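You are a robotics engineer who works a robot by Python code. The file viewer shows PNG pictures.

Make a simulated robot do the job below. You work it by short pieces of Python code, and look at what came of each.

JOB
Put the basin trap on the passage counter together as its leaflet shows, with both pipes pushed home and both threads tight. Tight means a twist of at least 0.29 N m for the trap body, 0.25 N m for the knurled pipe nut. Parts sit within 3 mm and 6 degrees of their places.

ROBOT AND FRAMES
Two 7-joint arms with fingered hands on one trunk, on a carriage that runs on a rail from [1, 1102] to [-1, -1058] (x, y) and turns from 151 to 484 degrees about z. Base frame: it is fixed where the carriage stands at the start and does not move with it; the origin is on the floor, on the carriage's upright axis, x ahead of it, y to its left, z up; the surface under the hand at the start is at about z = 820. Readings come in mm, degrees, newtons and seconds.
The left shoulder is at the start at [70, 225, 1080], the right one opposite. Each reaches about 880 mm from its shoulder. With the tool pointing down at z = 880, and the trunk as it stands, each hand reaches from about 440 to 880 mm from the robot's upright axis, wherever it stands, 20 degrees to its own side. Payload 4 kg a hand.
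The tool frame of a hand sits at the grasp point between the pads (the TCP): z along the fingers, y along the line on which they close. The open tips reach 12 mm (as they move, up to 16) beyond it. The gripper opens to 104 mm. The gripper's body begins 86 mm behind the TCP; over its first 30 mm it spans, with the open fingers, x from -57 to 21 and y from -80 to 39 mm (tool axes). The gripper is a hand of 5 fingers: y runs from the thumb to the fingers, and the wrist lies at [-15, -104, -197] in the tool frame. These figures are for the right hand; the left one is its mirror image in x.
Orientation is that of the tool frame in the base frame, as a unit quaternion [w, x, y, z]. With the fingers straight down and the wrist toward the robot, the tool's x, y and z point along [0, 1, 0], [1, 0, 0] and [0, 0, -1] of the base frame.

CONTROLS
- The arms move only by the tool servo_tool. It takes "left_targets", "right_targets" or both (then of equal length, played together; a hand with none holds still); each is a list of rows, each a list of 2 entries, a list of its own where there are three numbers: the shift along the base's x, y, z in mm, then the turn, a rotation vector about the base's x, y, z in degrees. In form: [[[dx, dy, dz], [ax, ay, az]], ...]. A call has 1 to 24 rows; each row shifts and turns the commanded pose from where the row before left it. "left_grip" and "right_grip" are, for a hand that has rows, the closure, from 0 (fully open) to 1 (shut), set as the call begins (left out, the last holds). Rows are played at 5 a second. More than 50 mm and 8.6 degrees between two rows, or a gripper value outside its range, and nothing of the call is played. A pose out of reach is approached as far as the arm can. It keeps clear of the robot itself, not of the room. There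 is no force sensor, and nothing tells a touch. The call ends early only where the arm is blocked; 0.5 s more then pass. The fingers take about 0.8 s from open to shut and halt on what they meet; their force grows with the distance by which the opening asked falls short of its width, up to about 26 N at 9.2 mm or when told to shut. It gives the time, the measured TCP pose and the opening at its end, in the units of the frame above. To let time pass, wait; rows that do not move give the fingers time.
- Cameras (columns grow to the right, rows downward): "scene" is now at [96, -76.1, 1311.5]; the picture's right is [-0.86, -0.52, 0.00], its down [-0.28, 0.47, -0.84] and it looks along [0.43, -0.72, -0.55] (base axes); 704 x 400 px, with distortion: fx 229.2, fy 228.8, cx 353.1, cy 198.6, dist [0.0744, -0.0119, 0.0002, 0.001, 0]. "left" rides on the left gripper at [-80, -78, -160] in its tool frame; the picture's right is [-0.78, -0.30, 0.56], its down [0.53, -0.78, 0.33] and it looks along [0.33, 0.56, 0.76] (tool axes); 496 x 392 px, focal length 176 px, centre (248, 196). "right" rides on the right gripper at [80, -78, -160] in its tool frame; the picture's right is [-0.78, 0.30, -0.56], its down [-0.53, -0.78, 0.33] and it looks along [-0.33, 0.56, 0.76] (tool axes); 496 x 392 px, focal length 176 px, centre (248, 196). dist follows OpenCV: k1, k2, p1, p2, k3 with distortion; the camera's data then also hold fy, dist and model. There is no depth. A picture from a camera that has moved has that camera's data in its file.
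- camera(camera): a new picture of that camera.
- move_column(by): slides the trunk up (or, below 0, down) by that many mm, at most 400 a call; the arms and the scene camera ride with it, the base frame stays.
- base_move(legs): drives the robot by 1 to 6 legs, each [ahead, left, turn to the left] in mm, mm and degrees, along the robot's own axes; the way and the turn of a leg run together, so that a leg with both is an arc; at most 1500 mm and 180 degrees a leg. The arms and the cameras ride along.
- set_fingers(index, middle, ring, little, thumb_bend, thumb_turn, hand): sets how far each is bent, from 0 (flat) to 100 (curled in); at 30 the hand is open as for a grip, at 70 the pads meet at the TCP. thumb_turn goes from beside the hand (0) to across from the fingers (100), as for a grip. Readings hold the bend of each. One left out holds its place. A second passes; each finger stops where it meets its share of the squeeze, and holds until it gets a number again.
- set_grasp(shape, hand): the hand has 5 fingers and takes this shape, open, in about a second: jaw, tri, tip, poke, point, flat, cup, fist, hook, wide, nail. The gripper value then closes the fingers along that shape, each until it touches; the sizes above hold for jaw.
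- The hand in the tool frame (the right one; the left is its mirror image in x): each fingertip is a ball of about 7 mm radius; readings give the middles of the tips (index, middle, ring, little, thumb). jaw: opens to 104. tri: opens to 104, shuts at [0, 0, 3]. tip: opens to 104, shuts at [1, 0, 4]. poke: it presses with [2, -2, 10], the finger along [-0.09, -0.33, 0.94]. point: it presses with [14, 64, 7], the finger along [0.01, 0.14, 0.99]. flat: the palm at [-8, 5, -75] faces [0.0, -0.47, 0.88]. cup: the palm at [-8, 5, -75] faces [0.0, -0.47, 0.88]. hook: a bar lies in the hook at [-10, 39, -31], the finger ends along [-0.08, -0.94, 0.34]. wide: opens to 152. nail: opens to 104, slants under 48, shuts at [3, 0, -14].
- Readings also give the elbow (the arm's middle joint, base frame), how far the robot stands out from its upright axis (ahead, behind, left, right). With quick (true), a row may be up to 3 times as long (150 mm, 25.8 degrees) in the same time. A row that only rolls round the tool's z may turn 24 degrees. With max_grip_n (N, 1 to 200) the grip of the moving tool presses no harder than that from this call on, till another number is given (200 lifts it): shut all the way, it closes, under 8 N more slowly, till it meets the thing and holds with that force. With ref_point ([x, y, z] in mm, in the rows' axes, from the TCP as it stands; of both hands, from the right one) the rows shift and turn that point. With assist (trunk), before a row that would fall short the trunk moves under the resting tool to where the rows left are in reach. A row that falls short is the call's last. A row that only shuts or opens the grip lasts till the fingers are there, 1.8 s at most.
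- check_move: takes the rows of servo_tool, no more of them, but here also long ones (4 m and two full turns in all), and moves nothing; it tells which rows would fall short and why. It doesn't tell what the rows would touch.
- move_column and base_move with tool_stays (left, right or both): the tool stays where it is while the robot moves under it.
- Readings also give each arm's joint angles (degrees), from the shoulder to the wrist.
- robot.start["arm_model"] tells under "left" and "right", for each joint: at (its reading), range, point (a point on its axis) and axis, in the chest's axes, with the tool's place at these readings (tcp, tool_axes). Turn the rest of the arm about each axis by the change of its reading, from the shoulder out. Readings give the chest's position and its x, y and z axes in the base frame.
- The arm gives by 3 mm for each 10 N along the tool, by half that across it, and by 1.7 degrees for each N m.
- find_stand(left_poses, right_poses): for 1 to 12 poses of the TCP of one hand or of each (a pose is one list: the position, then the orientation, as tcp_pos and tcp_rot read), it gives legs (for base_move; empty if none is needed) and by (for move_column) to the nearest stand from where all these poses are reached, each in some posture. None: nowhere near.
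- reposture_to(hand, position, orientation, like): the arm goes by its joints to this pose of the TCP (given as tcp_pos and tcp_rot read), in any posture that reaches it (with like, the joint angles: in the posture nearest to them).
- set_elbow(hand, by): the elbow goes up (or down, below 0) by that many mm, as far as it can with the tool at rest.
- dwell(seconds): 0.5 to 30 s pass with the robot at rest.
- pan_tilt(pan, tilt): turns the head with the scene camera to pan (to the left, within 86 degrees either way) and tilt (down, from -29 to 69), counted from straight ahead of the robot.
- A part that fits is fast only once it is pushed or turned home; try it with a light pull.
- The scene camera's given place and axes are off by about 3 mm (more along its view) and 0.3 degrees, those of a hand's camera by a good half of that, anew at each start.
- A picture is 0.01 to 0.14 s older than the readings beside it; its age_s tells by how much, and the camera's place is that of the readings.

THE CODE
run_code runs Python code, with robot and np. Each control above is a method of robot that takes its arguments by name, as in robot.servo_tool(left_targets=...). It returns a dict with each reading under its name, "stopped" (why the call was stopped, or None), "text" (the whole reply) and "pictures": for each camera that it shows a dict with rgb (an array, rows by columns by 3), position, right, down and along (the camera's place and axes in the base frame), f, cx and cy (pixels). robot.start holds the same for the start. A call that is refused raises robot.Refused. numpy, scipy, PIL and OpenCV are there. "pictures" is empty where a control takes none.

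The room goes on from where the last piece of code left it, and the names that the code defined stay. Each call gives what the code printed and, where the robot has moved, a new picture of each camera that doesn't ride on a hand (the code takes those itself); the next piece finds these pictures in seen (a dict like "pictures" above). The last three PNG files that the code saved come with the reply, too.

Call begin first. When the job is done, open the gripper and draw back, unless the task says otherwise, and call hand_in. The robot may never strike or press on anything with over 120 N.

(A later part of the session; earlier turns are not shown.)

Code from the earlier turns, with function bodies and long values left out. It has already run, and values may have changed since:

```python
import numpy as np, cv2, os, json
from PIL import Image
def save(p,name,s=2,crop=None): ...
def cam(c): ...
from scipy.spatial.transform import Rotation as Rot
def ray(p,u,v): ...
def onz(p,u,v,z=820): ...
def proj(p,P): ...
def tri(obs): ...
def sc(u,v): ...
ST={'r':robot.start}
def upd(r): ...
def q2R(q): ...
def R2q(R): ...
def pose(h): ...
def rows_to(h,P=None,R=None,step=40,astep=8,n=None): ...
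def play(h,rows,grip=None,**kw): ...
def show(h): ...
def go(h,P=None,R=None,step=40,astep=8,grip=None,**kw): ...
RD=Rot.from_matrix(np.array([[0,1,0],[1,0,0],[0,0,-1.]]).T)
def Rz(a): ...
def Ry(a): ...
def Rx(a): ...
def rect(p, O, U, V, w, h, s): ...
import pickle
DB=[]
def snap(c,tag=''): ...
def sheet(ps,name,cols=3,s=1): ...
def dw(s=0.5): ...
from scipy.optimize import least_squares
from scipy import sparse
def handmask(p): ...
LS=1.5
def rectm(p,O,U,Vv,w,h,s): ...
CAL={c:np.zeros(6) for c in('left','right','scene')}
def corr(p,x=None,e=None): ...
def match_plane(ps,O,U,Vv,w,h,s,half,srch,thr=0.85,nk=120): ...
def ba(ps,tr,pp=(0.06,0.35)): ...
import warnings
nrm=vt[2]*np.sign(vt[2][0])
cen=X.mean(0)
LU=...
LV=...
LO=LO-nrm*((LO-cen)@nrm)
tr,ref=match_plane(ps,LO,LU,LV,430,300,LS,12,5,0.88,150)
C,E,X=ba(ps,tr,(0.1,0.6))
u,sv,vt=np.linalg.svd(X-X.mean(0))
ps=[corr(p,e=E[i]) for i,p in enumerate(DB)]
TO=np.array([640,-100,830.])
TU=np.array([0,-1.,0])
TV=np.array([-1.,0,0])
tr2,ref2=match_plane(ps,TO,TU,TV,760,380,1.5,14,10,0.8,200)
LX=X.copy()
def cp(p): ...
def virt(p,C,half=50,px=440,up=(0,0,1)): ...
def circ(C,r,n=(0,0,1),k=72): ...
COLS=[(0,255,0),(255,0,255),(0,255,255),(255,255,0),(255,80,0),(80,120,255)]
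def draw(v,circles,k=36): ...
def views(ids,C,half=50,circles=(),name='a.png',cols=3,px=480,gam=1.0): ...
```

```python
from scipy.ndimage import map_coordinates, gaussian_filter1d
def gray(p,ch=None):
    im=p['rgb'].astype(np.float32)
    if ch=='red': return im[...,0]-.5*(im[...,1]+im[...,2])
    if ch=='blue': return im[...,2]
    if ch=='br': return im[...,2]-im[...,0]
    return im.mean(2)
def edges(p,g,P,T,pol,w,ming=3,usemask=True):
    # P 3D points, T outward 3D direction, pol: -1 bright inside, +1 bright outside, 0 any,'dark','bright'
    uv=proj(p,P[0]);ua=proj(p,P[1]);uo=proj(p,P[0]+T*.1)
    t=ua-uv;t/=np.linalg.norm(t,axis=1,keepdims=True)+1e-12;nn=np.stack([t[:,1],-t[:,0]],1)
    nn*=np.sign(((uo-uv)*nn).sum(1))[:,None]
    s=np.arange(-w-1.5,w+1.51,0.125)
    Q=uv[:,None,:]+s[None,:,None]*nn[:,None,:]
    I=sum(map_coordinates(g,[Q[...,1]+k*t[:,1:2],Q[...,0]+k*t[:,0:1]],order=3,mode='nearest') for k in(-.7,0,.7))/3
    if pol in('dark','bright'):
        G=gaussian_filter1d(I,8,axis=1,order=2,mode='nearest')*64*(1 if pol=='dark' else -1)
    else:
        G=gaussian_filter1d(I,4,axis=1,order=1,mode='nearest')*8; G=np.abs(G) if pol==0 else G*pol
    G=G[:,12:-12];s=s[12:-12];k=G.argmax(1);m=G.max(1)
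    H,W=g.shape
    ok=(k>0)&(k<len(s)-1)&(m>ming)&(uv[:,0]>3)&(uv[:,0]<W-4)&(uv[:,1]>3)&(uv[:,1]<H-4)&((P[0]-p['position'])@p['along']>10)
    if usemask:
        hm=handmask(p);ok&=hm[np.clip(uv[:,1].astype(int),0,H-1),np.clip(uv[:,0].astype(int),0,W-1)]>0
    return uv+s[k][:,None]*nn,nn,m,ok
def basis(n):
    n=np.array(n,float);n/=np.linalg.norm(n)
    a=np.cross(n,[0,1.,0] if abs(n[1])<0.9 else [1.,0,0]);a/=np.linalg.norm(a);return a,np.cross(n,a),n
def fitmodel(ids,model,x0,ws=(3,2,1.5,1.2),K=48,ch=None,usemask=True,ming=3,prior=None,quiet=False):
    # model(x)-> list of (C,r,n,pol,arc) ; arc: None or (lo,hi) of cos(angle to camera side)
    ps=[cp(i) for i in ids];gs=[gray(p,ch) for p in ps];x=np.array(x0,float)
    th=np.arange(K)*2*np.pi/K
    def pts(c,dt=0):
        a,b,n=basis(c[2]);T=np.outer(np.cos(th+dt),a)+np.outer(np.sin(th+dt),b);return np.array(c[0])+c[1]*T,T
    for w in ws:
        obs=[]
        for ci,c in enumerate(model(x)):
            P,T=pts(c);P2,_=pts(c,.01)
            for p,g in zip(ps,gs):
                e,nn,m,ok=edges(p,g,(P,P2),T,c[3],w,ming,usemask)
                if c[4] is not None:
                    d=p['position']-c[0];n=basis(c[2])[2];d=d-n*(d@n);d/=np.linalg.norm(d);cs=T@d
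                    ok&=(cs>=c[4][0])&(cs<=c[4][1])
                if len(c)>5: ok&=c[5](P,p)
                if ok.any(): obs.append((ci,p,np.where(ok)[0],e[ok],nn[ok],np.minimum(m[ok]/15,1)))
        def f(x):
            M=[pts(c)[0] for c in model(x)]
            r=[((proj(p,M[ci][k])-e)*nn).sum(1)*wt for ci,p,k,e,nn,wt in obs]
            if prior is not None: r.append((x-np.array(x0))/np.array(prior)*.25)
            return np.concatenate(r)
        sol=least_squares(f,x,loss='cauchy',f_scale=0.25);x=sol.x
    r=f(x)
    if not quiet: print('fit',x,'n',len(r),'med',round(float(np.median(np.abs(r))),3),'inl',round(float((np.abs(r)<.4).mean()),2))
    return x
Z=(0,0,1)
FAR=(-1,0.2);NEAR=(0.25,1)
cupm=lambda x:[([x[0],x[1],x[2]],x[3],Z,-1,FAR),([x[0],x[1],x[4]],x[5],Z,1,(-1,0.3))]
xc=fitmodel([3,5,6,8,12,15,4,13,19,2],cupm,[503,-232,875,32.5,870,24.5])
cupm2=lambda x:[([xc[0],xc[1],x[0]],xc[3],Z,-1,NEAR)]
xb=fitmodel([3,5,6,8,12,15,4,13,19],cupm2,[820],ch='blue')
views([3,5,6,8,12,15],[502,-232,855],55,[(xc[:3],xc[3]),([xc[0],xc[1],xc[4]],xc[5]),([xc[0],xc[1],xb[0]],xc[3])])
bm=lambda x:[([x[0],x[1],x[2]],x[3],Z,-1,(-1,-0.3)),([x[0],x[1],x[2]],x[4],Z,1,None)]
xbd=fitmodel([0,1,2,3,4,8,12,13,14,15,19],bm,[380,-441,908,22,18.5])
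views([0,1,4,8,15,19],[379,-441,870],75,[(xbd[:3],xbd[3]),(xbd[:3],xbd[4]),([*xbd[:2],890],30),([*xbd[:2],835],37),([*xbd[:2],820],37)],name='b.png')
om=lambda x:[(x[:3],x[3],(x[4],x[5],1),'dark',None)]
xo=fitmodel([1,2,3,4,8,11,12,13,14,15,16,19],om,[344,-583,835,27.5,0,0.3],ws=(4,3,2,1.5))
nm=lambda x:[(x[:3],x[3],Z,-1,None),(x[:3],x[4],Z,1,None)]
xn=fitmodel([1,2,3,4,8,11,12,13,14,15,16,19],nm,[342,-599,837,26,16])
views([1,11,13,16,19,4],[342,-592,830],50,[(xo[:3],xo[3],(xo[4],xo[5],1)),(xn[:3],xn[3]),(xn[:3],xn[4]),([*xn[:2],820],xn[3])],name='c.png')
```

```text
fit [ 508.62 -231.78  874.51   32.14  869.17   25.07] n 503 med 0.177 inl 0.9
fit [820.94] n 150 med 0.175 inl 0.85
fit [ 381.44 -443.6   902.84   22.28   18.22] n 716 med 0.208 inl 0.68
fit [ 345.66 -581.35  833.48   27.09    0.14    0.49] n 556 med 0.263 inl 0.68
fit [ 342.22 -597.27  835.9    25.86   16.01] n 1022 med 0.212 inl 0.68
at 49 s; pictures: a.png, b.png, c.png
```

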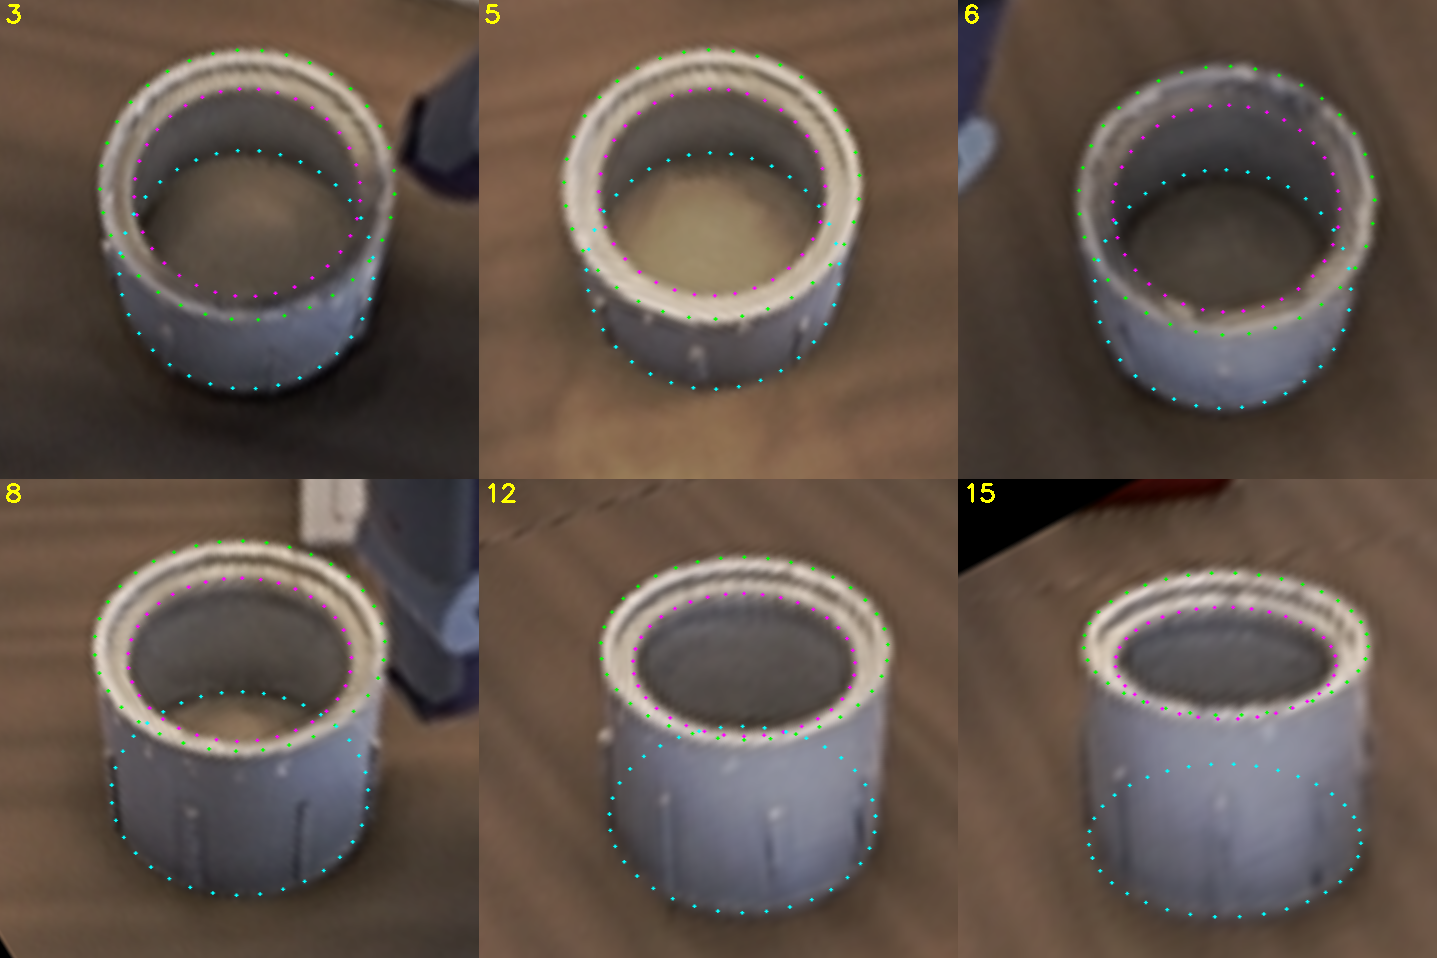

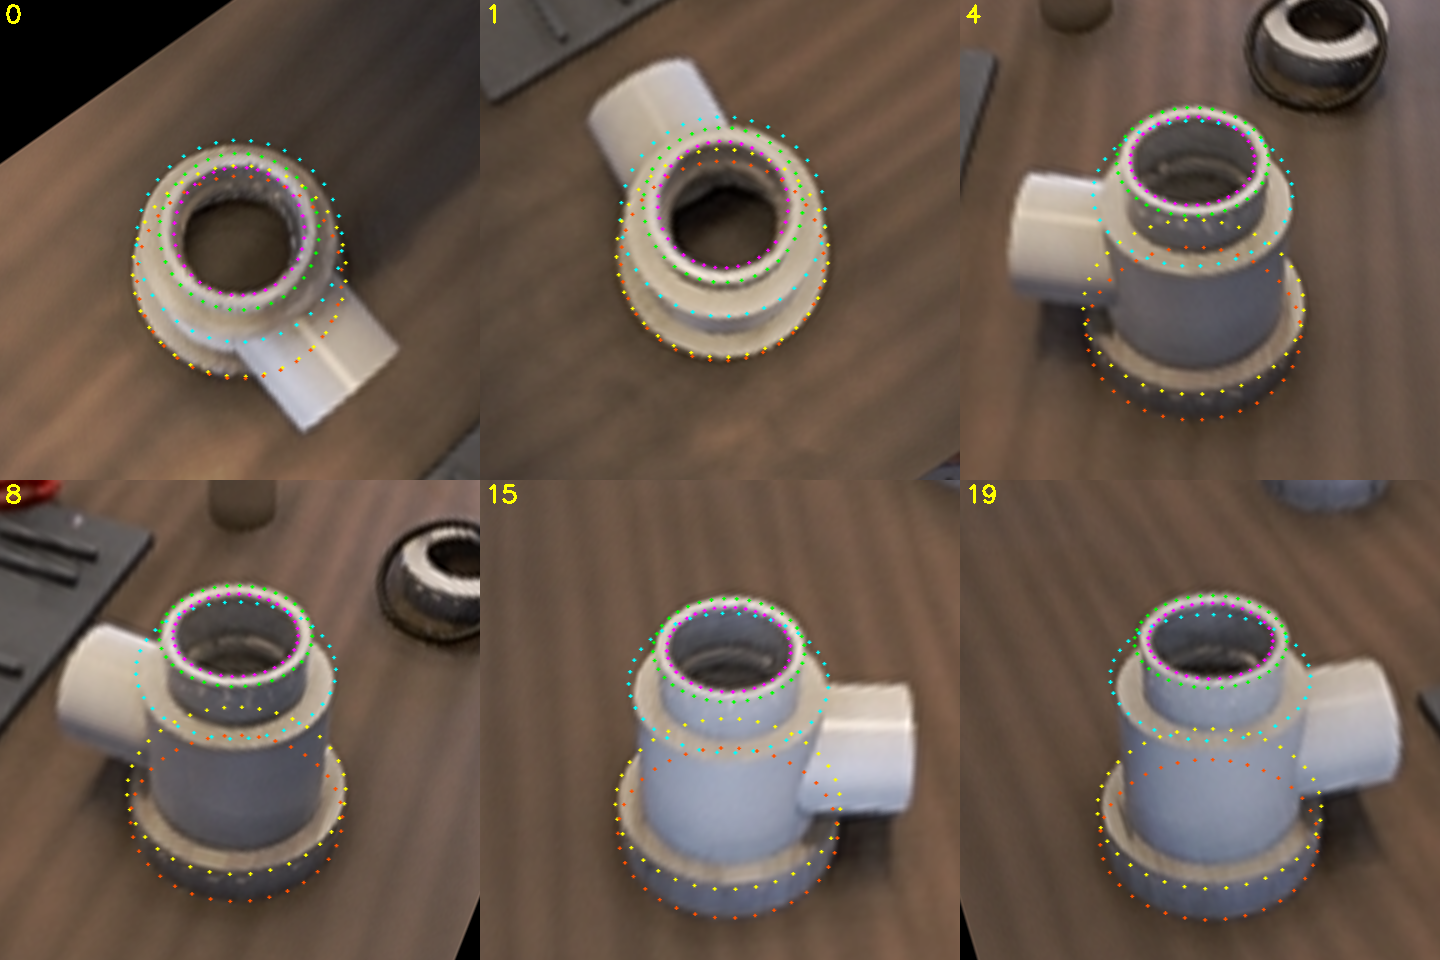

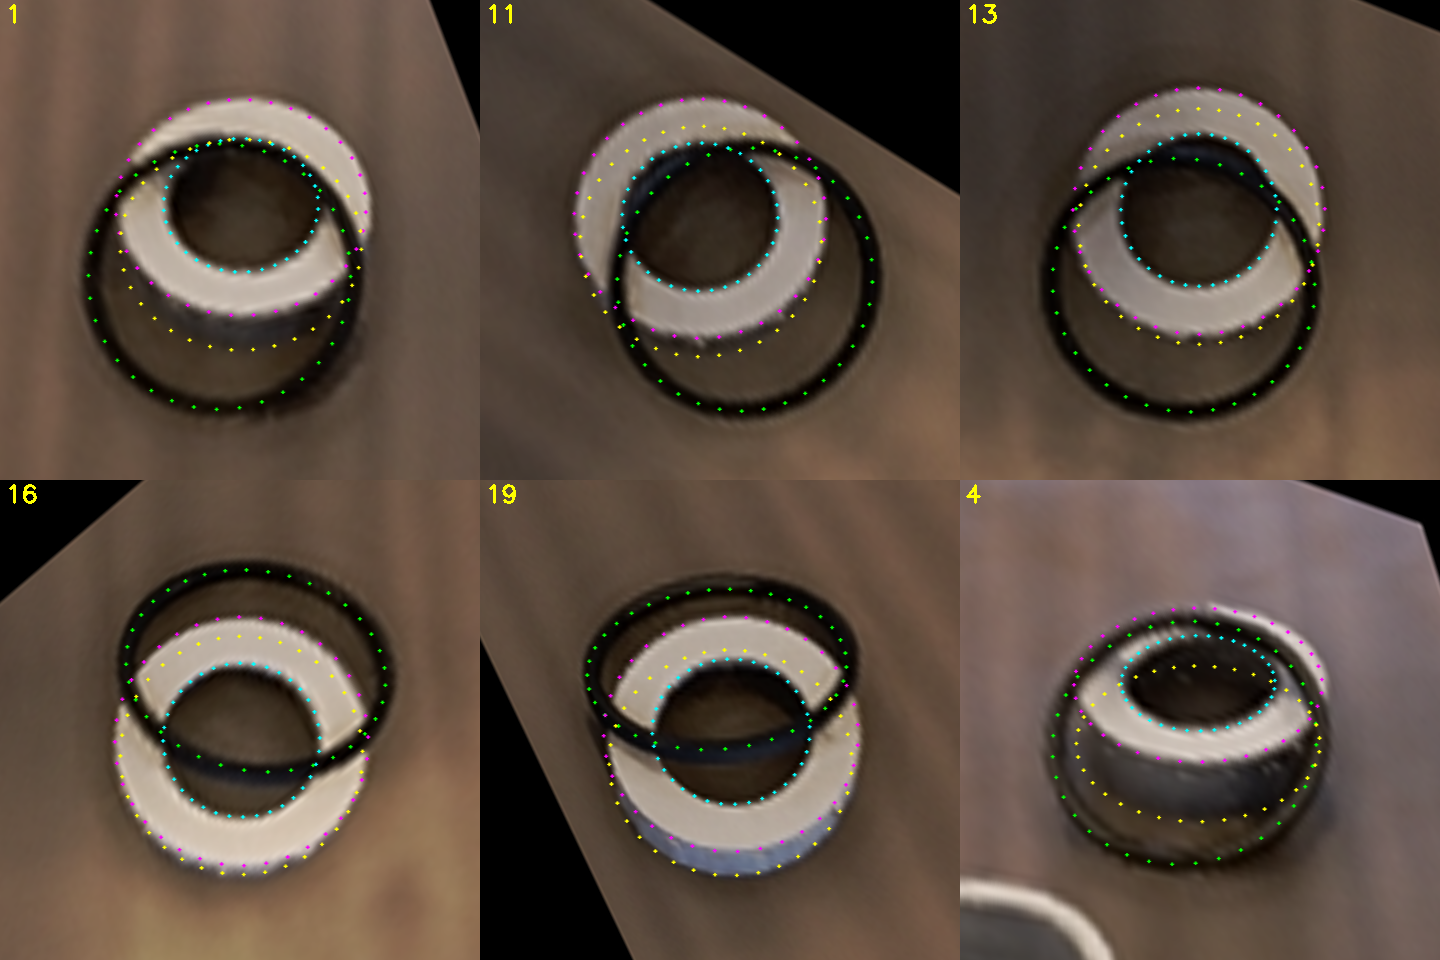

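```python
dm=lambda x:[(x[:3],x[3],Z,0,(-1,0)),(x[:3],x[4],Z,1,None)]
xd=fitmodel([0,2,3,4,5,6,7,8,11,12,17,18],dm,[529,-371,908,17,12],ws=(4,3,2,1.5))
views([0,5,7,11,18,4],[529,-371,865],60,[(xd[:3],xd[3]),(xd[:3],xd[4]),([*xd[:2],820],14.5)],name='a.png',gam=.7)
pm=lambda x:[(x[:3],x[3],Z,-1,None)]
xp=fitmodel([1,2,4,8,13,15,16,17,18,19],pm,[450,-607,905,15],ch='br',ws=(5,4,3,2,1.5),ming=1)
fm=lambda x:[(x[:3],x[3],Z,-1,(-1,0.8))]
xf=fitmodel([1,2,12,14,15,16,18,19],fm,[500,-750,912,29],ws=(6,5,4,3,2,1.5))
vs=[draw(virt(i,[450,-607,865],60,480),[(xp[:3],xp[3]),([*xp[:2],820],15)]) for i in (1,4,18)]+[draw(virt(i,[500,-750,870],75,480),[(xf[:3],xf[3]),([*xf[:2],820],16),([*xf[:2],925],16)]) for i in (1,12,19)]
sheet(vs,'b.png')
wm=lambda x:[(x[:3],x[3],(x[5],x[6],1),-1,None),(x[:3],x[4],(x[5],x[6],1),1,None)]
xw=fitmodel([0,1,2,7,11,12,14,15,16,17,18],wm,[548,-576,827,20,15,0,0],ch='red')
views([0,7,11,16,17,18],xw[:3],32,[(xw[:3],xw[3],(xw[5],xw[6],1)),(xw[:3],xw[4],(xw[5],xw[6],1))],name='c.png',gam=.7)
```

```text
fit [ 535.97 -371.38  904.14   13.34   13.32] n 710 med 0.124 inl 1.0
fit [ 450.79 -612.74  909.44   16.41] n 480 med 0.14 inl 0.83
fit [ 503.11 -755.91  914.52   30.44] n 224 med 0.126 inl 0.93
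fit [ 551.   -575.44  830.51   21.45   14.68    0.14   -0.2 ] n 1019 med 0.185 inl 0.77
at 49 s; pictures: a.png, b.png, c.png
```

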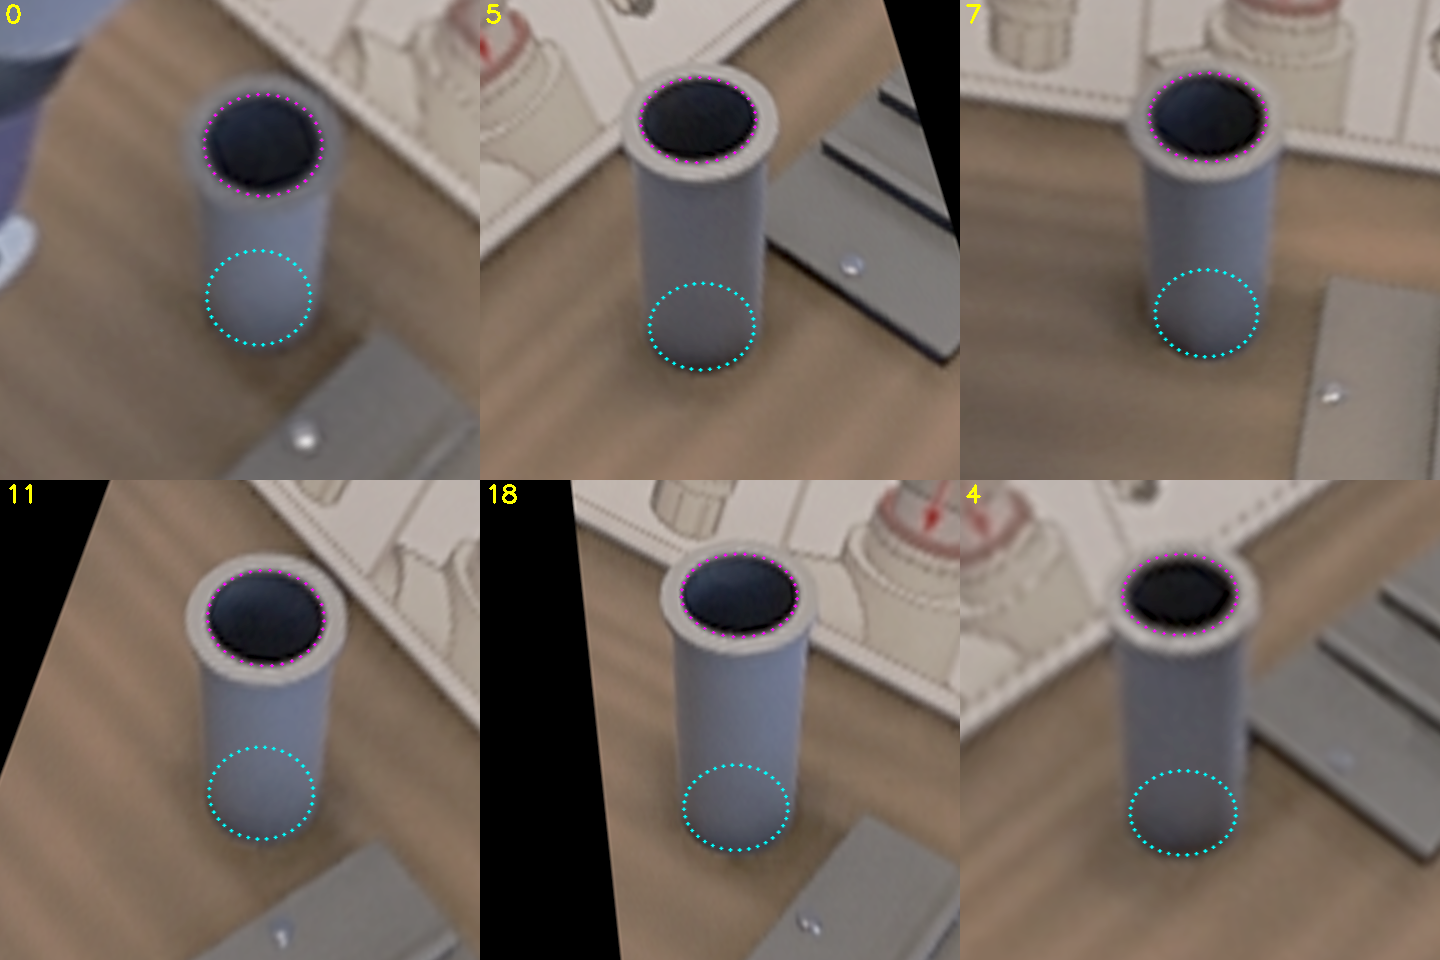

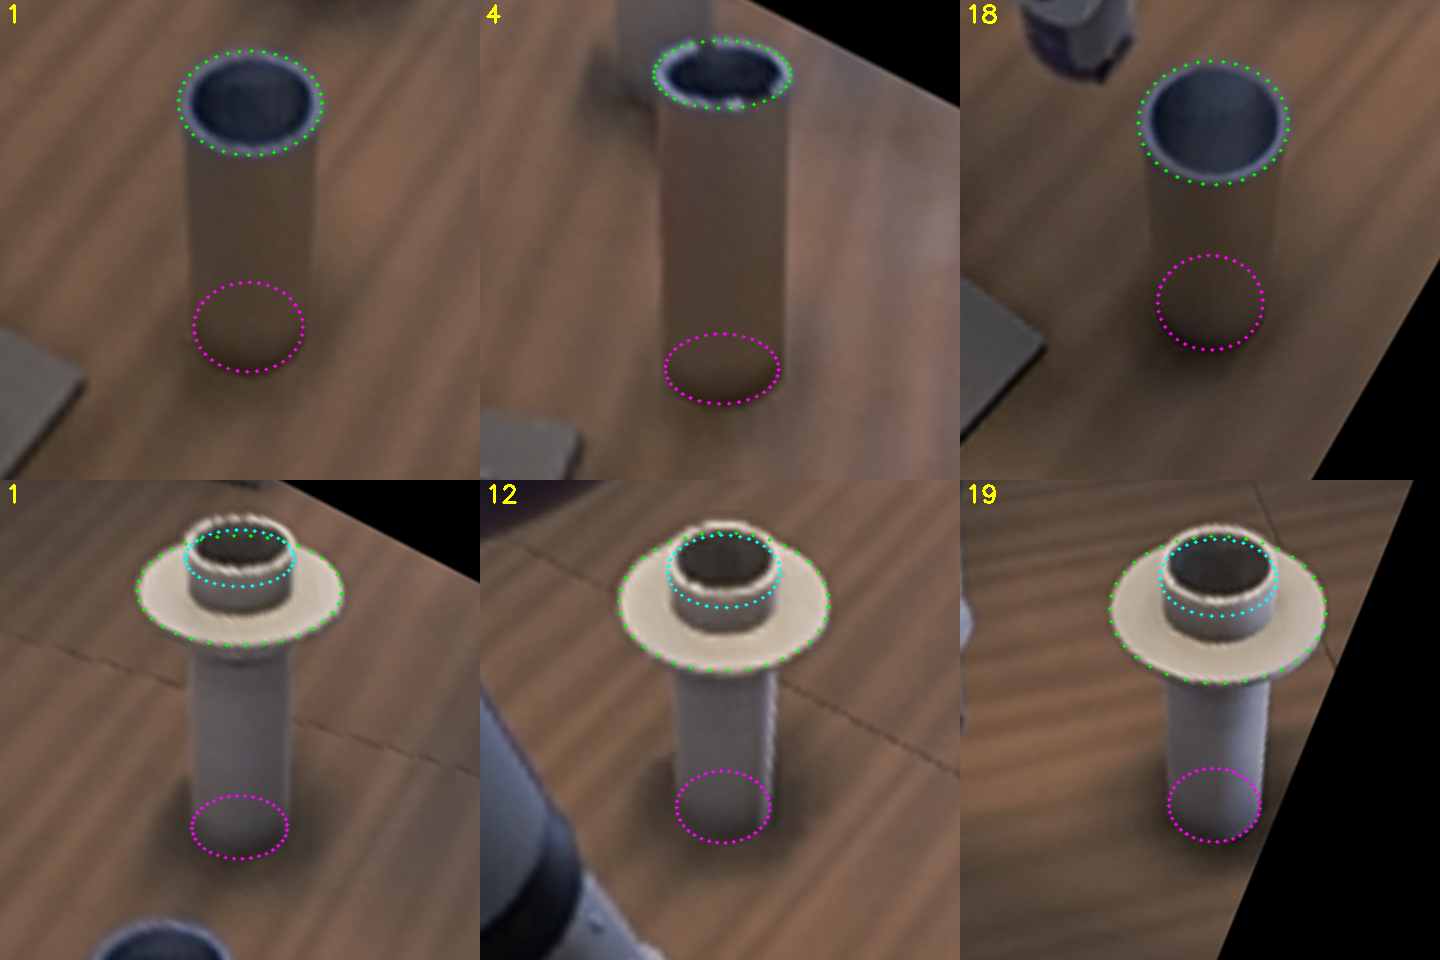

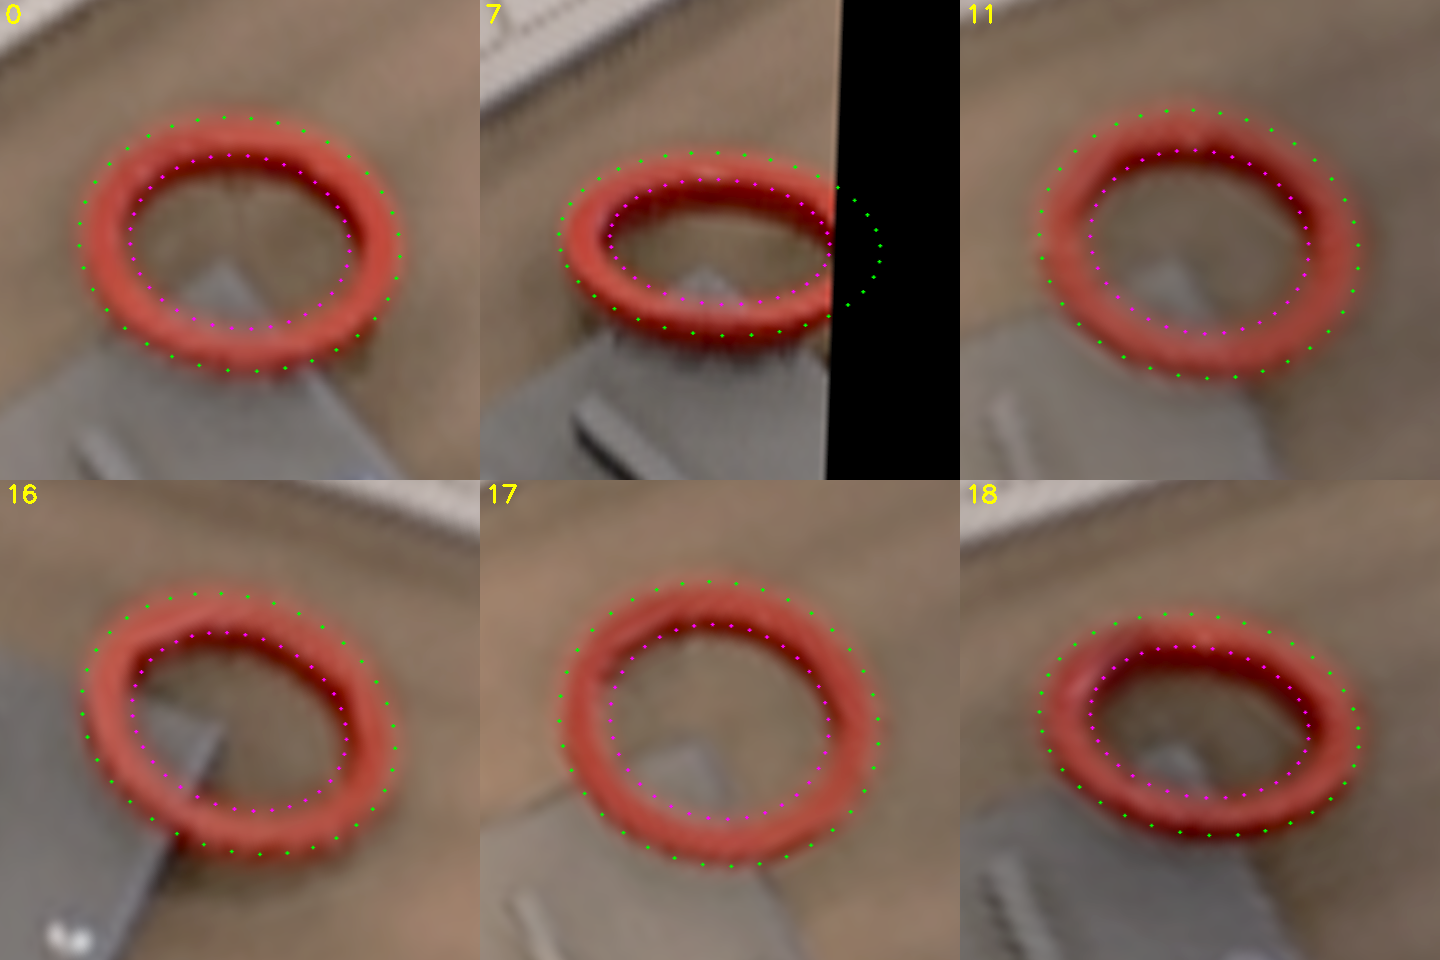

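```python
pickle.dump(dict(DB=DB,CAL=CAL,LX=LX),open('db.pkl','wb'))
go('right',[450,-680,1040],RD)
r=upd(robot.base_move(legs=[[0,215,0]])); print(r['robot x, y, heading'],r['chest position']); show('left');show('right')
r=upd(robot.set_grasp(shape='tri',hand='right'))
go('right',[450,-330,1000],RD)
for g in (0.0,0.2,0.3,0.4,0.45,0.5,0.6,0.7,0.8):
    r=play('right',[[[0,0,0],[0,0,0]]]*3,grip=g); print(g,r['right_grip_width'],r['right_bend'],r['right_fingertips'])
r=play('right',[[[0,0,0],[0,0,0]]]*3,grip=0.45)
go('left',[450,-130,1000],Rz(-70)*Ry(-45)*RD)
dw();p=snap('left');q=snap('right');s_=snap('scene')
P,R=pose('right')
sheet([virt(p,P+[0,0,40],110,700),virt(q,P+[0,0,20],90,700)],'a.png',2)
```

```text
right t 50.5 pos [ 450.7 -677.9 1040.2] x [-0.0, 1.0, 0.01] y [1.0, -0.0, 0.001] z [0.001, 0.01, -1.0] w 103.5 J [-11.4, 132.5, 31.5, 128.8, 98.1, -54.1, 64.6]
[-0.1, -238.5, 0.2] [-0.6, -233.1, 1075.9]
left t 52.0 pos [ 429.9  121.3 1052. ] x [0.765, 0.645, -0.005] y [0.559, -0.66, 0.502] z [0.32, -0.386, -0.865] w 103.7 J [97.1, 101.9, -78.4, 114.5, 139.1, -54.0, -44.5]
right t 52.0 pos [ 451.6 -456.7 1039.8] x [-0.006, 1.0, 0.004] y [1.0, 0.006, 0.001] z [0.001, 0.004, -1.0] w 103.5 J [-11.4, 132.5, 31.4, 128.9, 97.9, -54.0, 64.6]
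right t 54.4 pos [ 449.3 -329.4 1001.7] x [-0.004, 1.0, 0.004] y [1.0, 0.004, 0.004] z [0.004, 0.004, -1.0] w 102.2 J [-37.7, 146.8, 59.4, 128.5, 86.1, -64.6, 92.6]
0.0 102.2 [31.0, 30.0, 95.0, 96.0, 30.0, 97.0] [[7.6, 57.6, 3.4], [-9.2, 59.6, 3.7], [-25.1, -6.5, -54.8], [-36.4, -8.2, -62.2], [0.1, -59.7, 1.5]]
0.2 83.5 [38.0, 38.0, 95.0, 96.0, 38.0, 98.0] [[9.2, 49.6, 3.3], [-9.6, 49.6, 3.9], [-25.1, -6.5, -54.8], [-36.4, -8.2, -62.2], [-0.7, -50.3, 3.2]]
0.3 72.6 [42.0, 42.0, 95.0, 96.0, 42.0, 99.0] [[9.3, 43.8, 4.5], [-8.6, 43.8, 3.5], [-25.1, -6.5, -54.8], [-36.1, -8.2, -61.0], [0.2, -44.2, 3.1]]
0.4 62.3 [46.0, 46.0, 95.0, 96.0, 46.0, 100.0] [[9.3, 38.5, 3.5], [-9.4, 37.6, 4.5], [-25.1, -6.5, -54.8], [-36.1, -8.2, -61.0], [0.0, -39.1, 3.0]]
0.45 56.2 [48.0, 48.0, 95.0, 96.0, 50.0, 100.0] [[8.9, 35.9, 3.9], [-9.9, 35.4, 4.4], [-25.1, -6.5, -54.8], [-36.8, -8.0, -62.1], [0.1, -37.2, 3.5]]
0.5 51.4 [50.0, 50.0, 95.0, 96.0, 50.0, 100.0] [[9.6, 32.7, 4.3], [-9.3, 33.1, 5.0], [-25.1, -6.5, -54.8], [-37.5, -8.5, -61.2], [-0.6, -34.7, 2.4]]
0.6 42.6 [54.0, 54.0, 95.0, 96.0, 53.0, 100.0] [[8.6, 28.4, 4.4], [-9.3, 28.1, 3.7], [-25.1, -6.5, -54.8], [-35.9, -8.3, -62.4], [-1.0, -28.7, 2.3]]
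0.7 29.5 [58.0, 58.0, 95.0, 96.0, 59.0, 100.0] [[9.1, 21.9, 4.2], [-9.6, 23.4, 3.8], [-25.2, -7.1, -55.6], [-35.7, -7.7, -61.2], [0.5, -24.4, 2.7]]
0.8 19.8 [61.0, 62.0, 95.0, 96.0, 62.0, 100.0] [[8.2, 17.7, 4.3], [-9.0, 17.3, 4.4], [-24.9, -7.4, -54.8], [-35.5, -8.2, -61.8], [0.4, -18.2, 2.7]]
left t 67.6 pos [ 449.3 -130.6 1002.7] x [0.94, 0.34, -0.002] y [0.242, -0.666, 0.706] z [0.239, -0.664, -0.709] w 103.7 J [83.1, 75.2, -83.9, 126.5, 152.8, -20.5, -65.7]
at 68 s; pictures: scene, a.png
```

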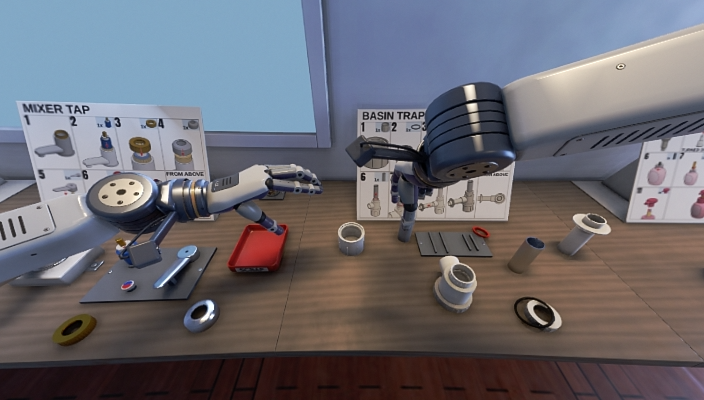

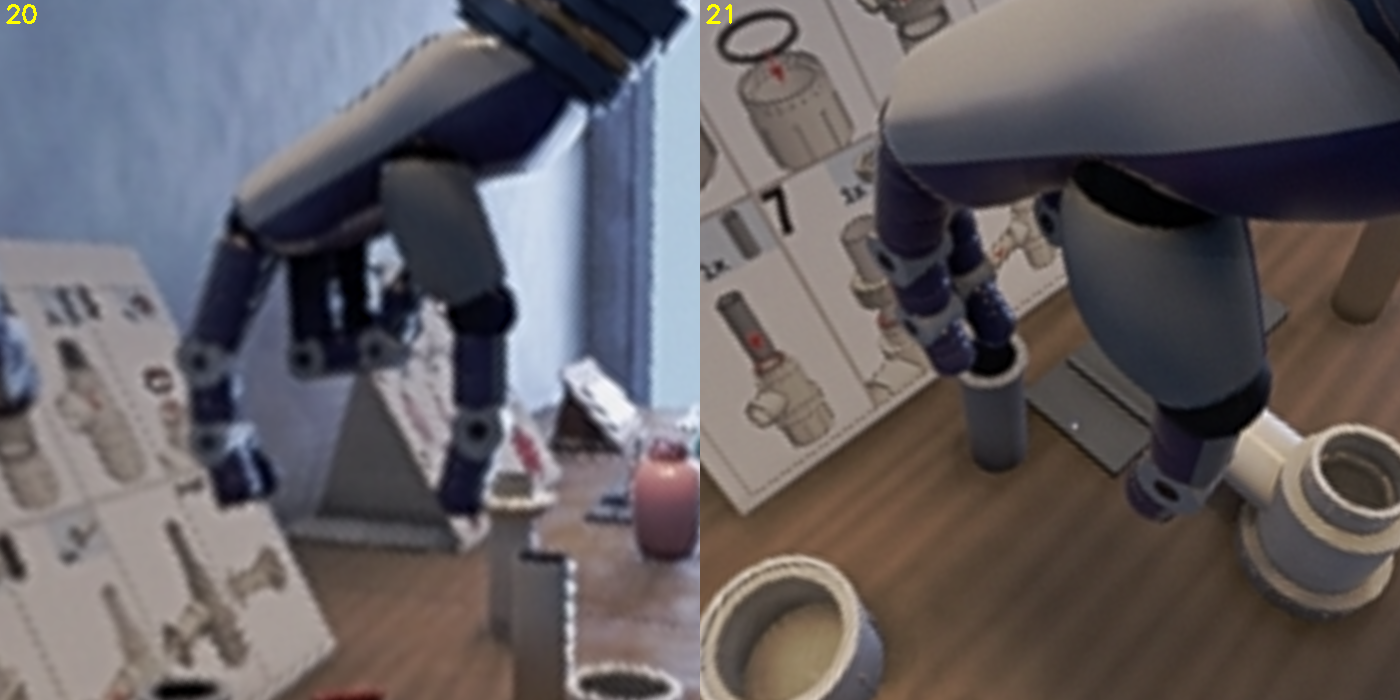

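```python
AM=robot.start['arm_model']
def fk(h,q,chest=None):
    m=AM[h];R=np.eye(3);t=np.zeros(3);pts=[];axs=[]
    for i in range(7):
        a=np.array(m['axis'][i],float);a/=np.linalg.norm(a);p=np.array(m['point'][i],float)
        pts.append(R@p+t);axs.append(R@a)
        Ri=Rot.from_rotvec(a*np.radians(q[i]-m['at'][i])).as_matrix()
        t=t+R@(p-Ri@p);R=R@Ri
    c=np.array(ST['r']['chest position']) if chest is None else np.array(chest,float)
    return R@np.array(m['tcp'])+t+c,R@np.array(m['tool_axes']).T,np.array(pts)+c,np.array(axs)
for h in('left','right'):
    P,Rm,pts,_=fk(h,ST['r'][h+'_joint angles']);print(P,pose(h)[0],pts[3],ST['r'][h+'_elbow'],pts[5])
def ik(h,P,R,q0,chest=None):
    rg=np.array(AM[h]['range']);Rm=R.as_matrix()
    def f(q):
        p,M,_,_=fk(h,q,chest)
        return np.concatenate([p-P,3*Rot.from_matrix(M@Rm.T).as_rotvec(degrees=True),.01*(q-q0)])
    s=least_squares(f,np.clip(q0,rg[:,0]+3.1,rg[:,1]-3.1),bounds=(rg[:,0]+3,rg[:,1]-3))
    return s.x,np.linalg.norm(s.fun[:6])
def frame(y,z):
    z=np.array(z,float);z/=np.linalg.norm(z);y=np.array(y,float);y=y-z*(y@z);y/=np.linalg.norm(y)
    return Rot.from_matrix(np.stack([np.cross(y,z),y,z],1))
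no=np.array([xo[4],xo[5],1]);no/=np.linalg.norm(no)
yo=np.cross(no,[0,0,1.]);yo/=np.linalg.norm(yo);print(no,yo)
Ro=frame(yo,-no)
for cy in(-233,-300,-380,-450):
  for cz in (1076,1150):
    for h in('left','right'):
        q,e=ik(h,xo[:3],Ro,np.array([80,45,-60,100,70,-80,60.]),[0,cy,cz]);print(cy,cz,h,q.round(0),round(e,1),fk(h,q,[0,cy,cz])[2][3].round(0))
print(robot.check_move(right_targets=rows_to('right',xo[:3],Ro,n=2))['text'])
```

```text
[ 450.48 -131.53 1001.29] [ 449.5 -130.6 1002.6] [ 175.81  311.15 1065.02] [176.3, 310.4, 1064.8] [ 391.51   73.93 1067.37]
[ 450.93 -328.24  999.86] [ 451.  -328.9  999.9] [ 257.81 -633.05 1302.69] [257.1, -633.3, 1302.1] [ 345.66 -343.53 1196.57]
[0.12 0.44 0.89] [ 0.96 -0.27  0.  ]
-233 1076 left [ 70. -20. -90.  91.  31. -76. 106.] 3.7 [ 363. -143.  968.]
-233 1076 right [  72.   70.  -84.  141.   45. -112.   73.] 35.8 [ 199. -771. 1036.]
-233 1150 left [ 55. -19. -90.  86.  18. -73.  99.] 0.0 [ 326. -140.  968.]
-233 1150 right [  18.   64.  -47.  141.   13. -111.   62.] 16.0 [ 134. -757.  999.]
-300 1076 left [ 62. -11. -85. 104.  26. -84. 100.] 0.0 [ 362. -158.  922.]
-300 1076 right [  99.   49. -115.  141.   58. -112.  100.] 31.8 [ 307. -768. 1103.]
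-300 1150 left [ 52.  -8. -89. 100.  16. -78.  98.] 0.0 [ 334. -145.  946.]
-300 1150 right [  81.   51. -116.  141.   35. -112.  101.] 12.5 [ 295. -777. 1105.]
-380 1076 left [ 59.   2. -82. 119.  26. -87.  99.] 0.0 [ 364. -164.  904.]
-380 1076 right [ 102.   29. -116.  141.   67. -112.  118.] 12.1 [ 372. -753. 1130.]
-380 1150 left [ 49.   5. -86. 115.  15. -80.  95.] 0.0 [ 328. -148.  928.]
-380 1150 right [  89.   29. -123.  139.   50. -112.  121.] 0.0 [ 375. -757. 1136.]
-450 1076 left [ 57.  14. -80. 130.  26. -87.  96.] 0.0 [ 351. -163.  894.]
-450 1076 right [ 102.   15. -113.  137.   74. -112.  126.] 0.0 [ 398. -747. 1135.]
-450 1150 left [ 46.  17. -83. 125.  15. -79.  92.] 0.0 [ 310. -147.  922.]
-450 1150 right [  90.   14. -120.  132.   60. -112.  128.] 0.0 [ 404. -741. 1141.]
right hand would fall short: row 2 (row 2: joint 4 at its end (1 is at the shoulder); short by 161.0 mm and 16.0 degrees; the last pose is in reach with the trunk moved by 100.0 mm; with assist the robot looks for a place from which the rows are in reach)
right fingertips at the last pose, as now bent (base frame): [[381.0, -586.0, 826.0], [378.0, -601.0, 833.0], [340.0, -577.0, 893.0], [337.0, -583.0, 905.0], [310.0, -573.0, 830.0]]
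at 68 s; pictures: scene
```

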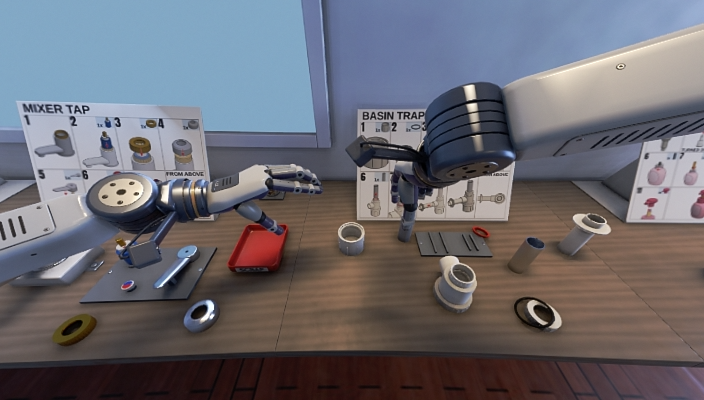

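```python
ps=[cp(i) for i in range(20)]
nrm=np.linalg.svd(LX-LX.mean(0))[2][2];nrm*=np.sign(nrm[0]);LO=LO-nrm*((LO-LX.mean(0))@nrm)
LU=np.cross(nrm,[0,0,1.]);LU/=np.linalg.norm(LU);LU*=-np.sign(LU[1]);LV=np.cross(nrm,LU);LV*=-np.sign(LV[2])
RS=[rectm(p,LO,LU,LV,430,300,LS) for p in ps]
stack=np.array([np.where(m,im/np.percentile(im[m],70) if m.sum()>100 else np.nan,np.nan) for im,m in RS])
LREF=cv2.GaussianBlur(np.nan_to_num(np.nanmedian(stack,0),nan=1).astype(np.float32),(0,0),1.0)
LK=cv2.goodFeaturesToTrack(cv2.GaussianBlur(LREF,(0,0),2),200,0.02,12,blockSize=12)[:,0].astype(int)
def loc(p,verbose=False):
    p.pop('e',None);q=cp(p);im,m=rectm(q,LO,LU,LV,430,300,LS);im=cv2.GaussianBlur(im,(0,0),1.0)
    half,sr=12,5;H,W=LREF.shape;PP=[];UV=[]
    for a,b in LK:
        if min(a,b)<half+sr or a>=W-half-sr or b>=H-half-sr: continue
        if not m[b-half-sr:b+half+sr+1,a-half-sr:a+half+sr+1].all(): continue
        c=cv2.matchTemplate(im[b-half-sr:b+half+sr+1,a-half-sr:a+half+sr+1],LREF[b-half:b+half+1,a-half:a+half+1],cv2.TM_CCOEFF_NORMED)
        y,x=np.unravel_index(c.argmax(),c.shape)
        if c.max()<.88 or min(x,y)==0 or max(x,y)==2*sr: continue
        dx=.5*(c[y,x-1]-c[y,x+1])/(c[y,x-1]-2*c[y,x]+c[y,x+1]);dy=.5*(c[y-1,x]-c[y+1,x])/(c[y-1,x]-2*c[y,x]+c[y+1,x])
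        P=LO+(a+.5)/LS*LU+(b+.5)/LS*LV;PP.append(P);UV.append(proj(q,P+(x+dx-sr)/LS*LU+(y+dy-sr)/LS*LV)[0])
    p['nloc']=len(PP)
    if len(PP)<6: return None
    sg=np.array([.07]*3+[.5]*3)*(3 if p['cam']=='scene' else 1)
    def f(e):
        r=(proj(corr(p,e=e),PP)-UV)/.1; r=r/(1+(r**2).sum(1,keepdims=True)/2)**.25
        return np.concatenate([r.ravel(),e/sg])
    e=least_squares(f,np.zeros(6)).x;p['e']=e
    if verbose: print(p['id'],p['cam'],len(PP),e)
    return e
TC={'right':np.array([80,-78,-160.]),'left':np.array([-80,-78,-160.])}
def toolpose(p):
    # tool pose of the hand that carries picture p, refined by the leaflet
    h=p['cam'];P0=np.array(p['st'][h+'_tcp_pos']);R0=q2R(p['st'][h+'_tcp_rot']).as_matrix()
    a=corr(p);b=cp(p)
    Ba=np.stack([a['right'],a['down'],a['along']],1);Bb=np.stack([b['right'],b['down'],b['along']],1)
    HE=HEYE[h];R=Bb@HE[0].T
    return b['position']-R@HE[1],Rot.from_matrix(R)
HEYE={}
for h in('left','right'):
    Rs=[];ts=[]
    for p in DB:
        if p['cam']!=h or (h=='left' and p['id']<9): continue
        P0=np.array(p['st'][h+'_tcp_pos']);R0=q2R(p['st'][h+'_tcp_rot']).as_matrix();a=corr(p)
        Rs.append(R0.T@np.stack([a['right'],a['down'],a['along']],1));ts.append(R0.T@(a['position']-P0))
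    print(h,np.array(ts))
    HEYE[h]=(Rot.from_matrix(Rs).mean().as_matrix(),np.mean(ts,0))
def look(c,tag=''):
    p=snap(c,tag);loc(p,True);return p
go('right',[450,-560,1010],Rz(45)*Ry(-25)*RD)
go('left',[450,-130,1010],Rz(-30)*Ry(-20)*RD)
r=upd(robot.move_column(by=50))
r=upd(robot.base_move(legs=[[0,-150,0]])); print(r['robot x, y, heading'],r['chest position']); show('left');show('right')
r=upd(robot.set_grasp(shape='tri',hand='left'))
for c in('left','right','scene'): look(c)
```

```text
left [[ -79.26  -80.75 -161.53]]
right [[  79.43  -77.22 -160.12]
 [  77.38  -79.04 -161.12]
 [  80.6   -77.88 -160.24]
 [  79.74  -78.44 -160.62]
 [  76.79  -78.28 -159.26]
 [  77.72  -77.27 -161.09]
 [  77.48  -79.65 -157.87]
 [  76.87  -79.1  -157.99]
 [  78.22  -76.83 -161.17]
 [  76.32  -78.57 -159.44]
 [  78.38  -78.87 -158.81]]
right t 70.0 pos [ 449.7 -560.3 1009.6] x [-0.708, 0.706, -0.001] y [0.639, 0.64, 0.427] z [0.302, 0.302, -0.904] w 56.1 J [-30.9, 78.6, 50.4, 121.1, 114.9, -53.1, -25.1]
left t 71.9 pos [ 450.7 -130.8 1009.5] x [0.499, 0.867, -0.002] y [0.814, -0.467, 0.345] z [0.298, -0.173, -0.939] w 103.7 J [124.0, 60.4, -106.3, 140.8, 60.0, -52.9, 67.2]
[-4.9, -387.9, -0.1] [0.7, -386.2, 1124.6]
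left t 75.2 pos [ 451.2 -279.  1058.6] x [0.501, 0.866, -0.001] y [0.813, -0.47, 0.345] z [0.298, -0.174, -0.939] w 103.7 J [124.8, 60.3, -107.4, 140.9, 59.8, -52.4, 67.4]
right t 75.2 pos [ 448.7 -708.  1060. ] x [-0.707, 0.707, -0.004] y [0.639, 0.642, 0.424] z [0.303, 0.297, -0.906] w 56.1 J [-32.2, 79.1, 52.0, 121.3, 115.0, -53.1, -24.7]
23 left 149 [ 0.03 -0.01  0.03 -0.06 -0.22  1.1 ]
24 right 143 [-0.08 -0.06  0.01  0.3   0.19 -0.44]
25 scene 184 [ 0.03  0.03 -0.   -0.22  0.67 -0.3 ]
at 76 s; pictures: scene
```

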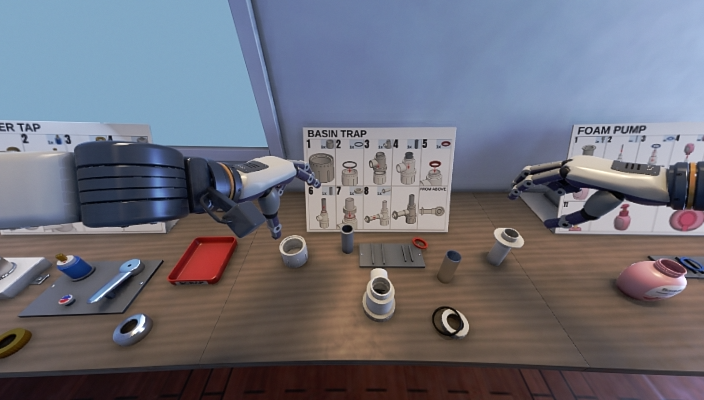

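```python
def heye():
    Rs=[];ts=[];M=np.diag([-1.,1,1])
    for p in DB[9:]:
        h=p['cam']
        if h=='scene': continue
        P0=np.array(p['st'][h+'_tcp_pos']);R0=q2R(p['st'][h+'_tcp_rot']).as_matrix()
        B=R0.T@np.stack([p['right'],p['down'],p['along']],1);t=R0.T@(p['position']-P0)
        if h=='left': B=M@B@M;t=M@t
        Rs.append(B);ts.append(t)
    B=Rot.from_matrix(Rs).mean().as_matrix();t=np.mean(ts,0);print(len(ts),t,np.std(ts,0),np.round(B.T,4).tolist())
    n=len(ts);w=n/1.2**2;t=(t*w+TC['right']/.3**2)/(w+1/.3**2)
    for h in('left','right'):
        Bh,th=(M@B@M,M@t) if h=='left' else (B,t)
        HEYE[h]=(Bh@Rot.from_rotvec(CAL[h][:3],degrees=True).as_matrix(),th+Bh@CAL[h][3:])
heye();print(HEYE)
def tp(h,show_=True):
    p=look(h);P,R=toolpose(p)
    if show_: print(' cam-tool',P,'read',pose(h)[0],'drot',(R*pose(h)[1].inv()).as_rotvec(degrees=True))
    return p,P,R
print(robot.check_move(left_targets=rows_to('left',xo[:3]+no*150,Ro,n=3)+[[(-no*146).tolist(),[0,0,0]]])['text'])
go('left',[400,-420,1040],Ro,grip=0.27)
go('left',xo[:3]+no*130,Ro)
dw();p,P,R=tp('left');print(ST['r']['left_elbow'],ST['r']['left_fingertips'])
save(p,'a.png',2.5)
```

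```text
14 [  80.08  -77.46 -160.62] [1.23 0.94 1.11] [[-0.7762, 0.2953, -0.5571], [-0.5345, -0.7769, 0.3328], [-0.3345, 0.5561, 0.7609]]
{'left': (array([[-0.78,  0.53,  0.33],
       [-0.29, -0.78,  0.56],
       [ 0.56,  0.33,  0.76]]), array([ -79.49,  -81.25, -162.14])), 'right': (array([[-0.78, -0.53, -0.33],
       [ 0.3 , -0.78,  0.56],
       [-0.56,  0.34,  0.76]]), array([  78.08,  -78.74, -159.31]))}
every row is in reach
left fingertips at the last pose, as now bent (base frame): [[399.0, -604.0, 838.0], [404.0, -590.0, 829.0], [349.0, -534.0, 870.0], [352.0, -522.0, 869.0], [287.0, -565.0, 835.0]]
left t 77.7 pos [ 401.1 -420.5 1040.8] x [0.234, 0.86, -0.453] y [0.964, -0.264, -0.003] z [-0.122, -0.436, -0.892] w 74.2 J [117.3, 36.3, -98.9, 132.8, 72.4, -54.2, 102.8]
left t 78.9 pos [ 360.1 -526.3  948.9] x [0.235, 0.86, -0.453] y [0.965, -0.264, -0.0] z [-0.12, -0.436, -0.892] w 74.0 J [105.0, 11.9, -103.1, 129.0, 48.4, -63.0, 127.1]
26 left 145 [ 0.03 -0.07  0.03  0.65  0.77 -0.03]
 cam-tool [ 360.04 -525.2   948.54] read [ 360.2 -525.9  948.4] drot [ 0.11 -0.09 -0.09]
[396.1, -113.3, 1209.2] [[-9.3, 45.0, 3.8], [8.9, 44.7, 3.2], [24.6, -6.1, -55.4], [35.7, -8.1, -62.3], [0.2, -46.5, 2.7]]
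at 79 s; pictures: scene, a.png
```

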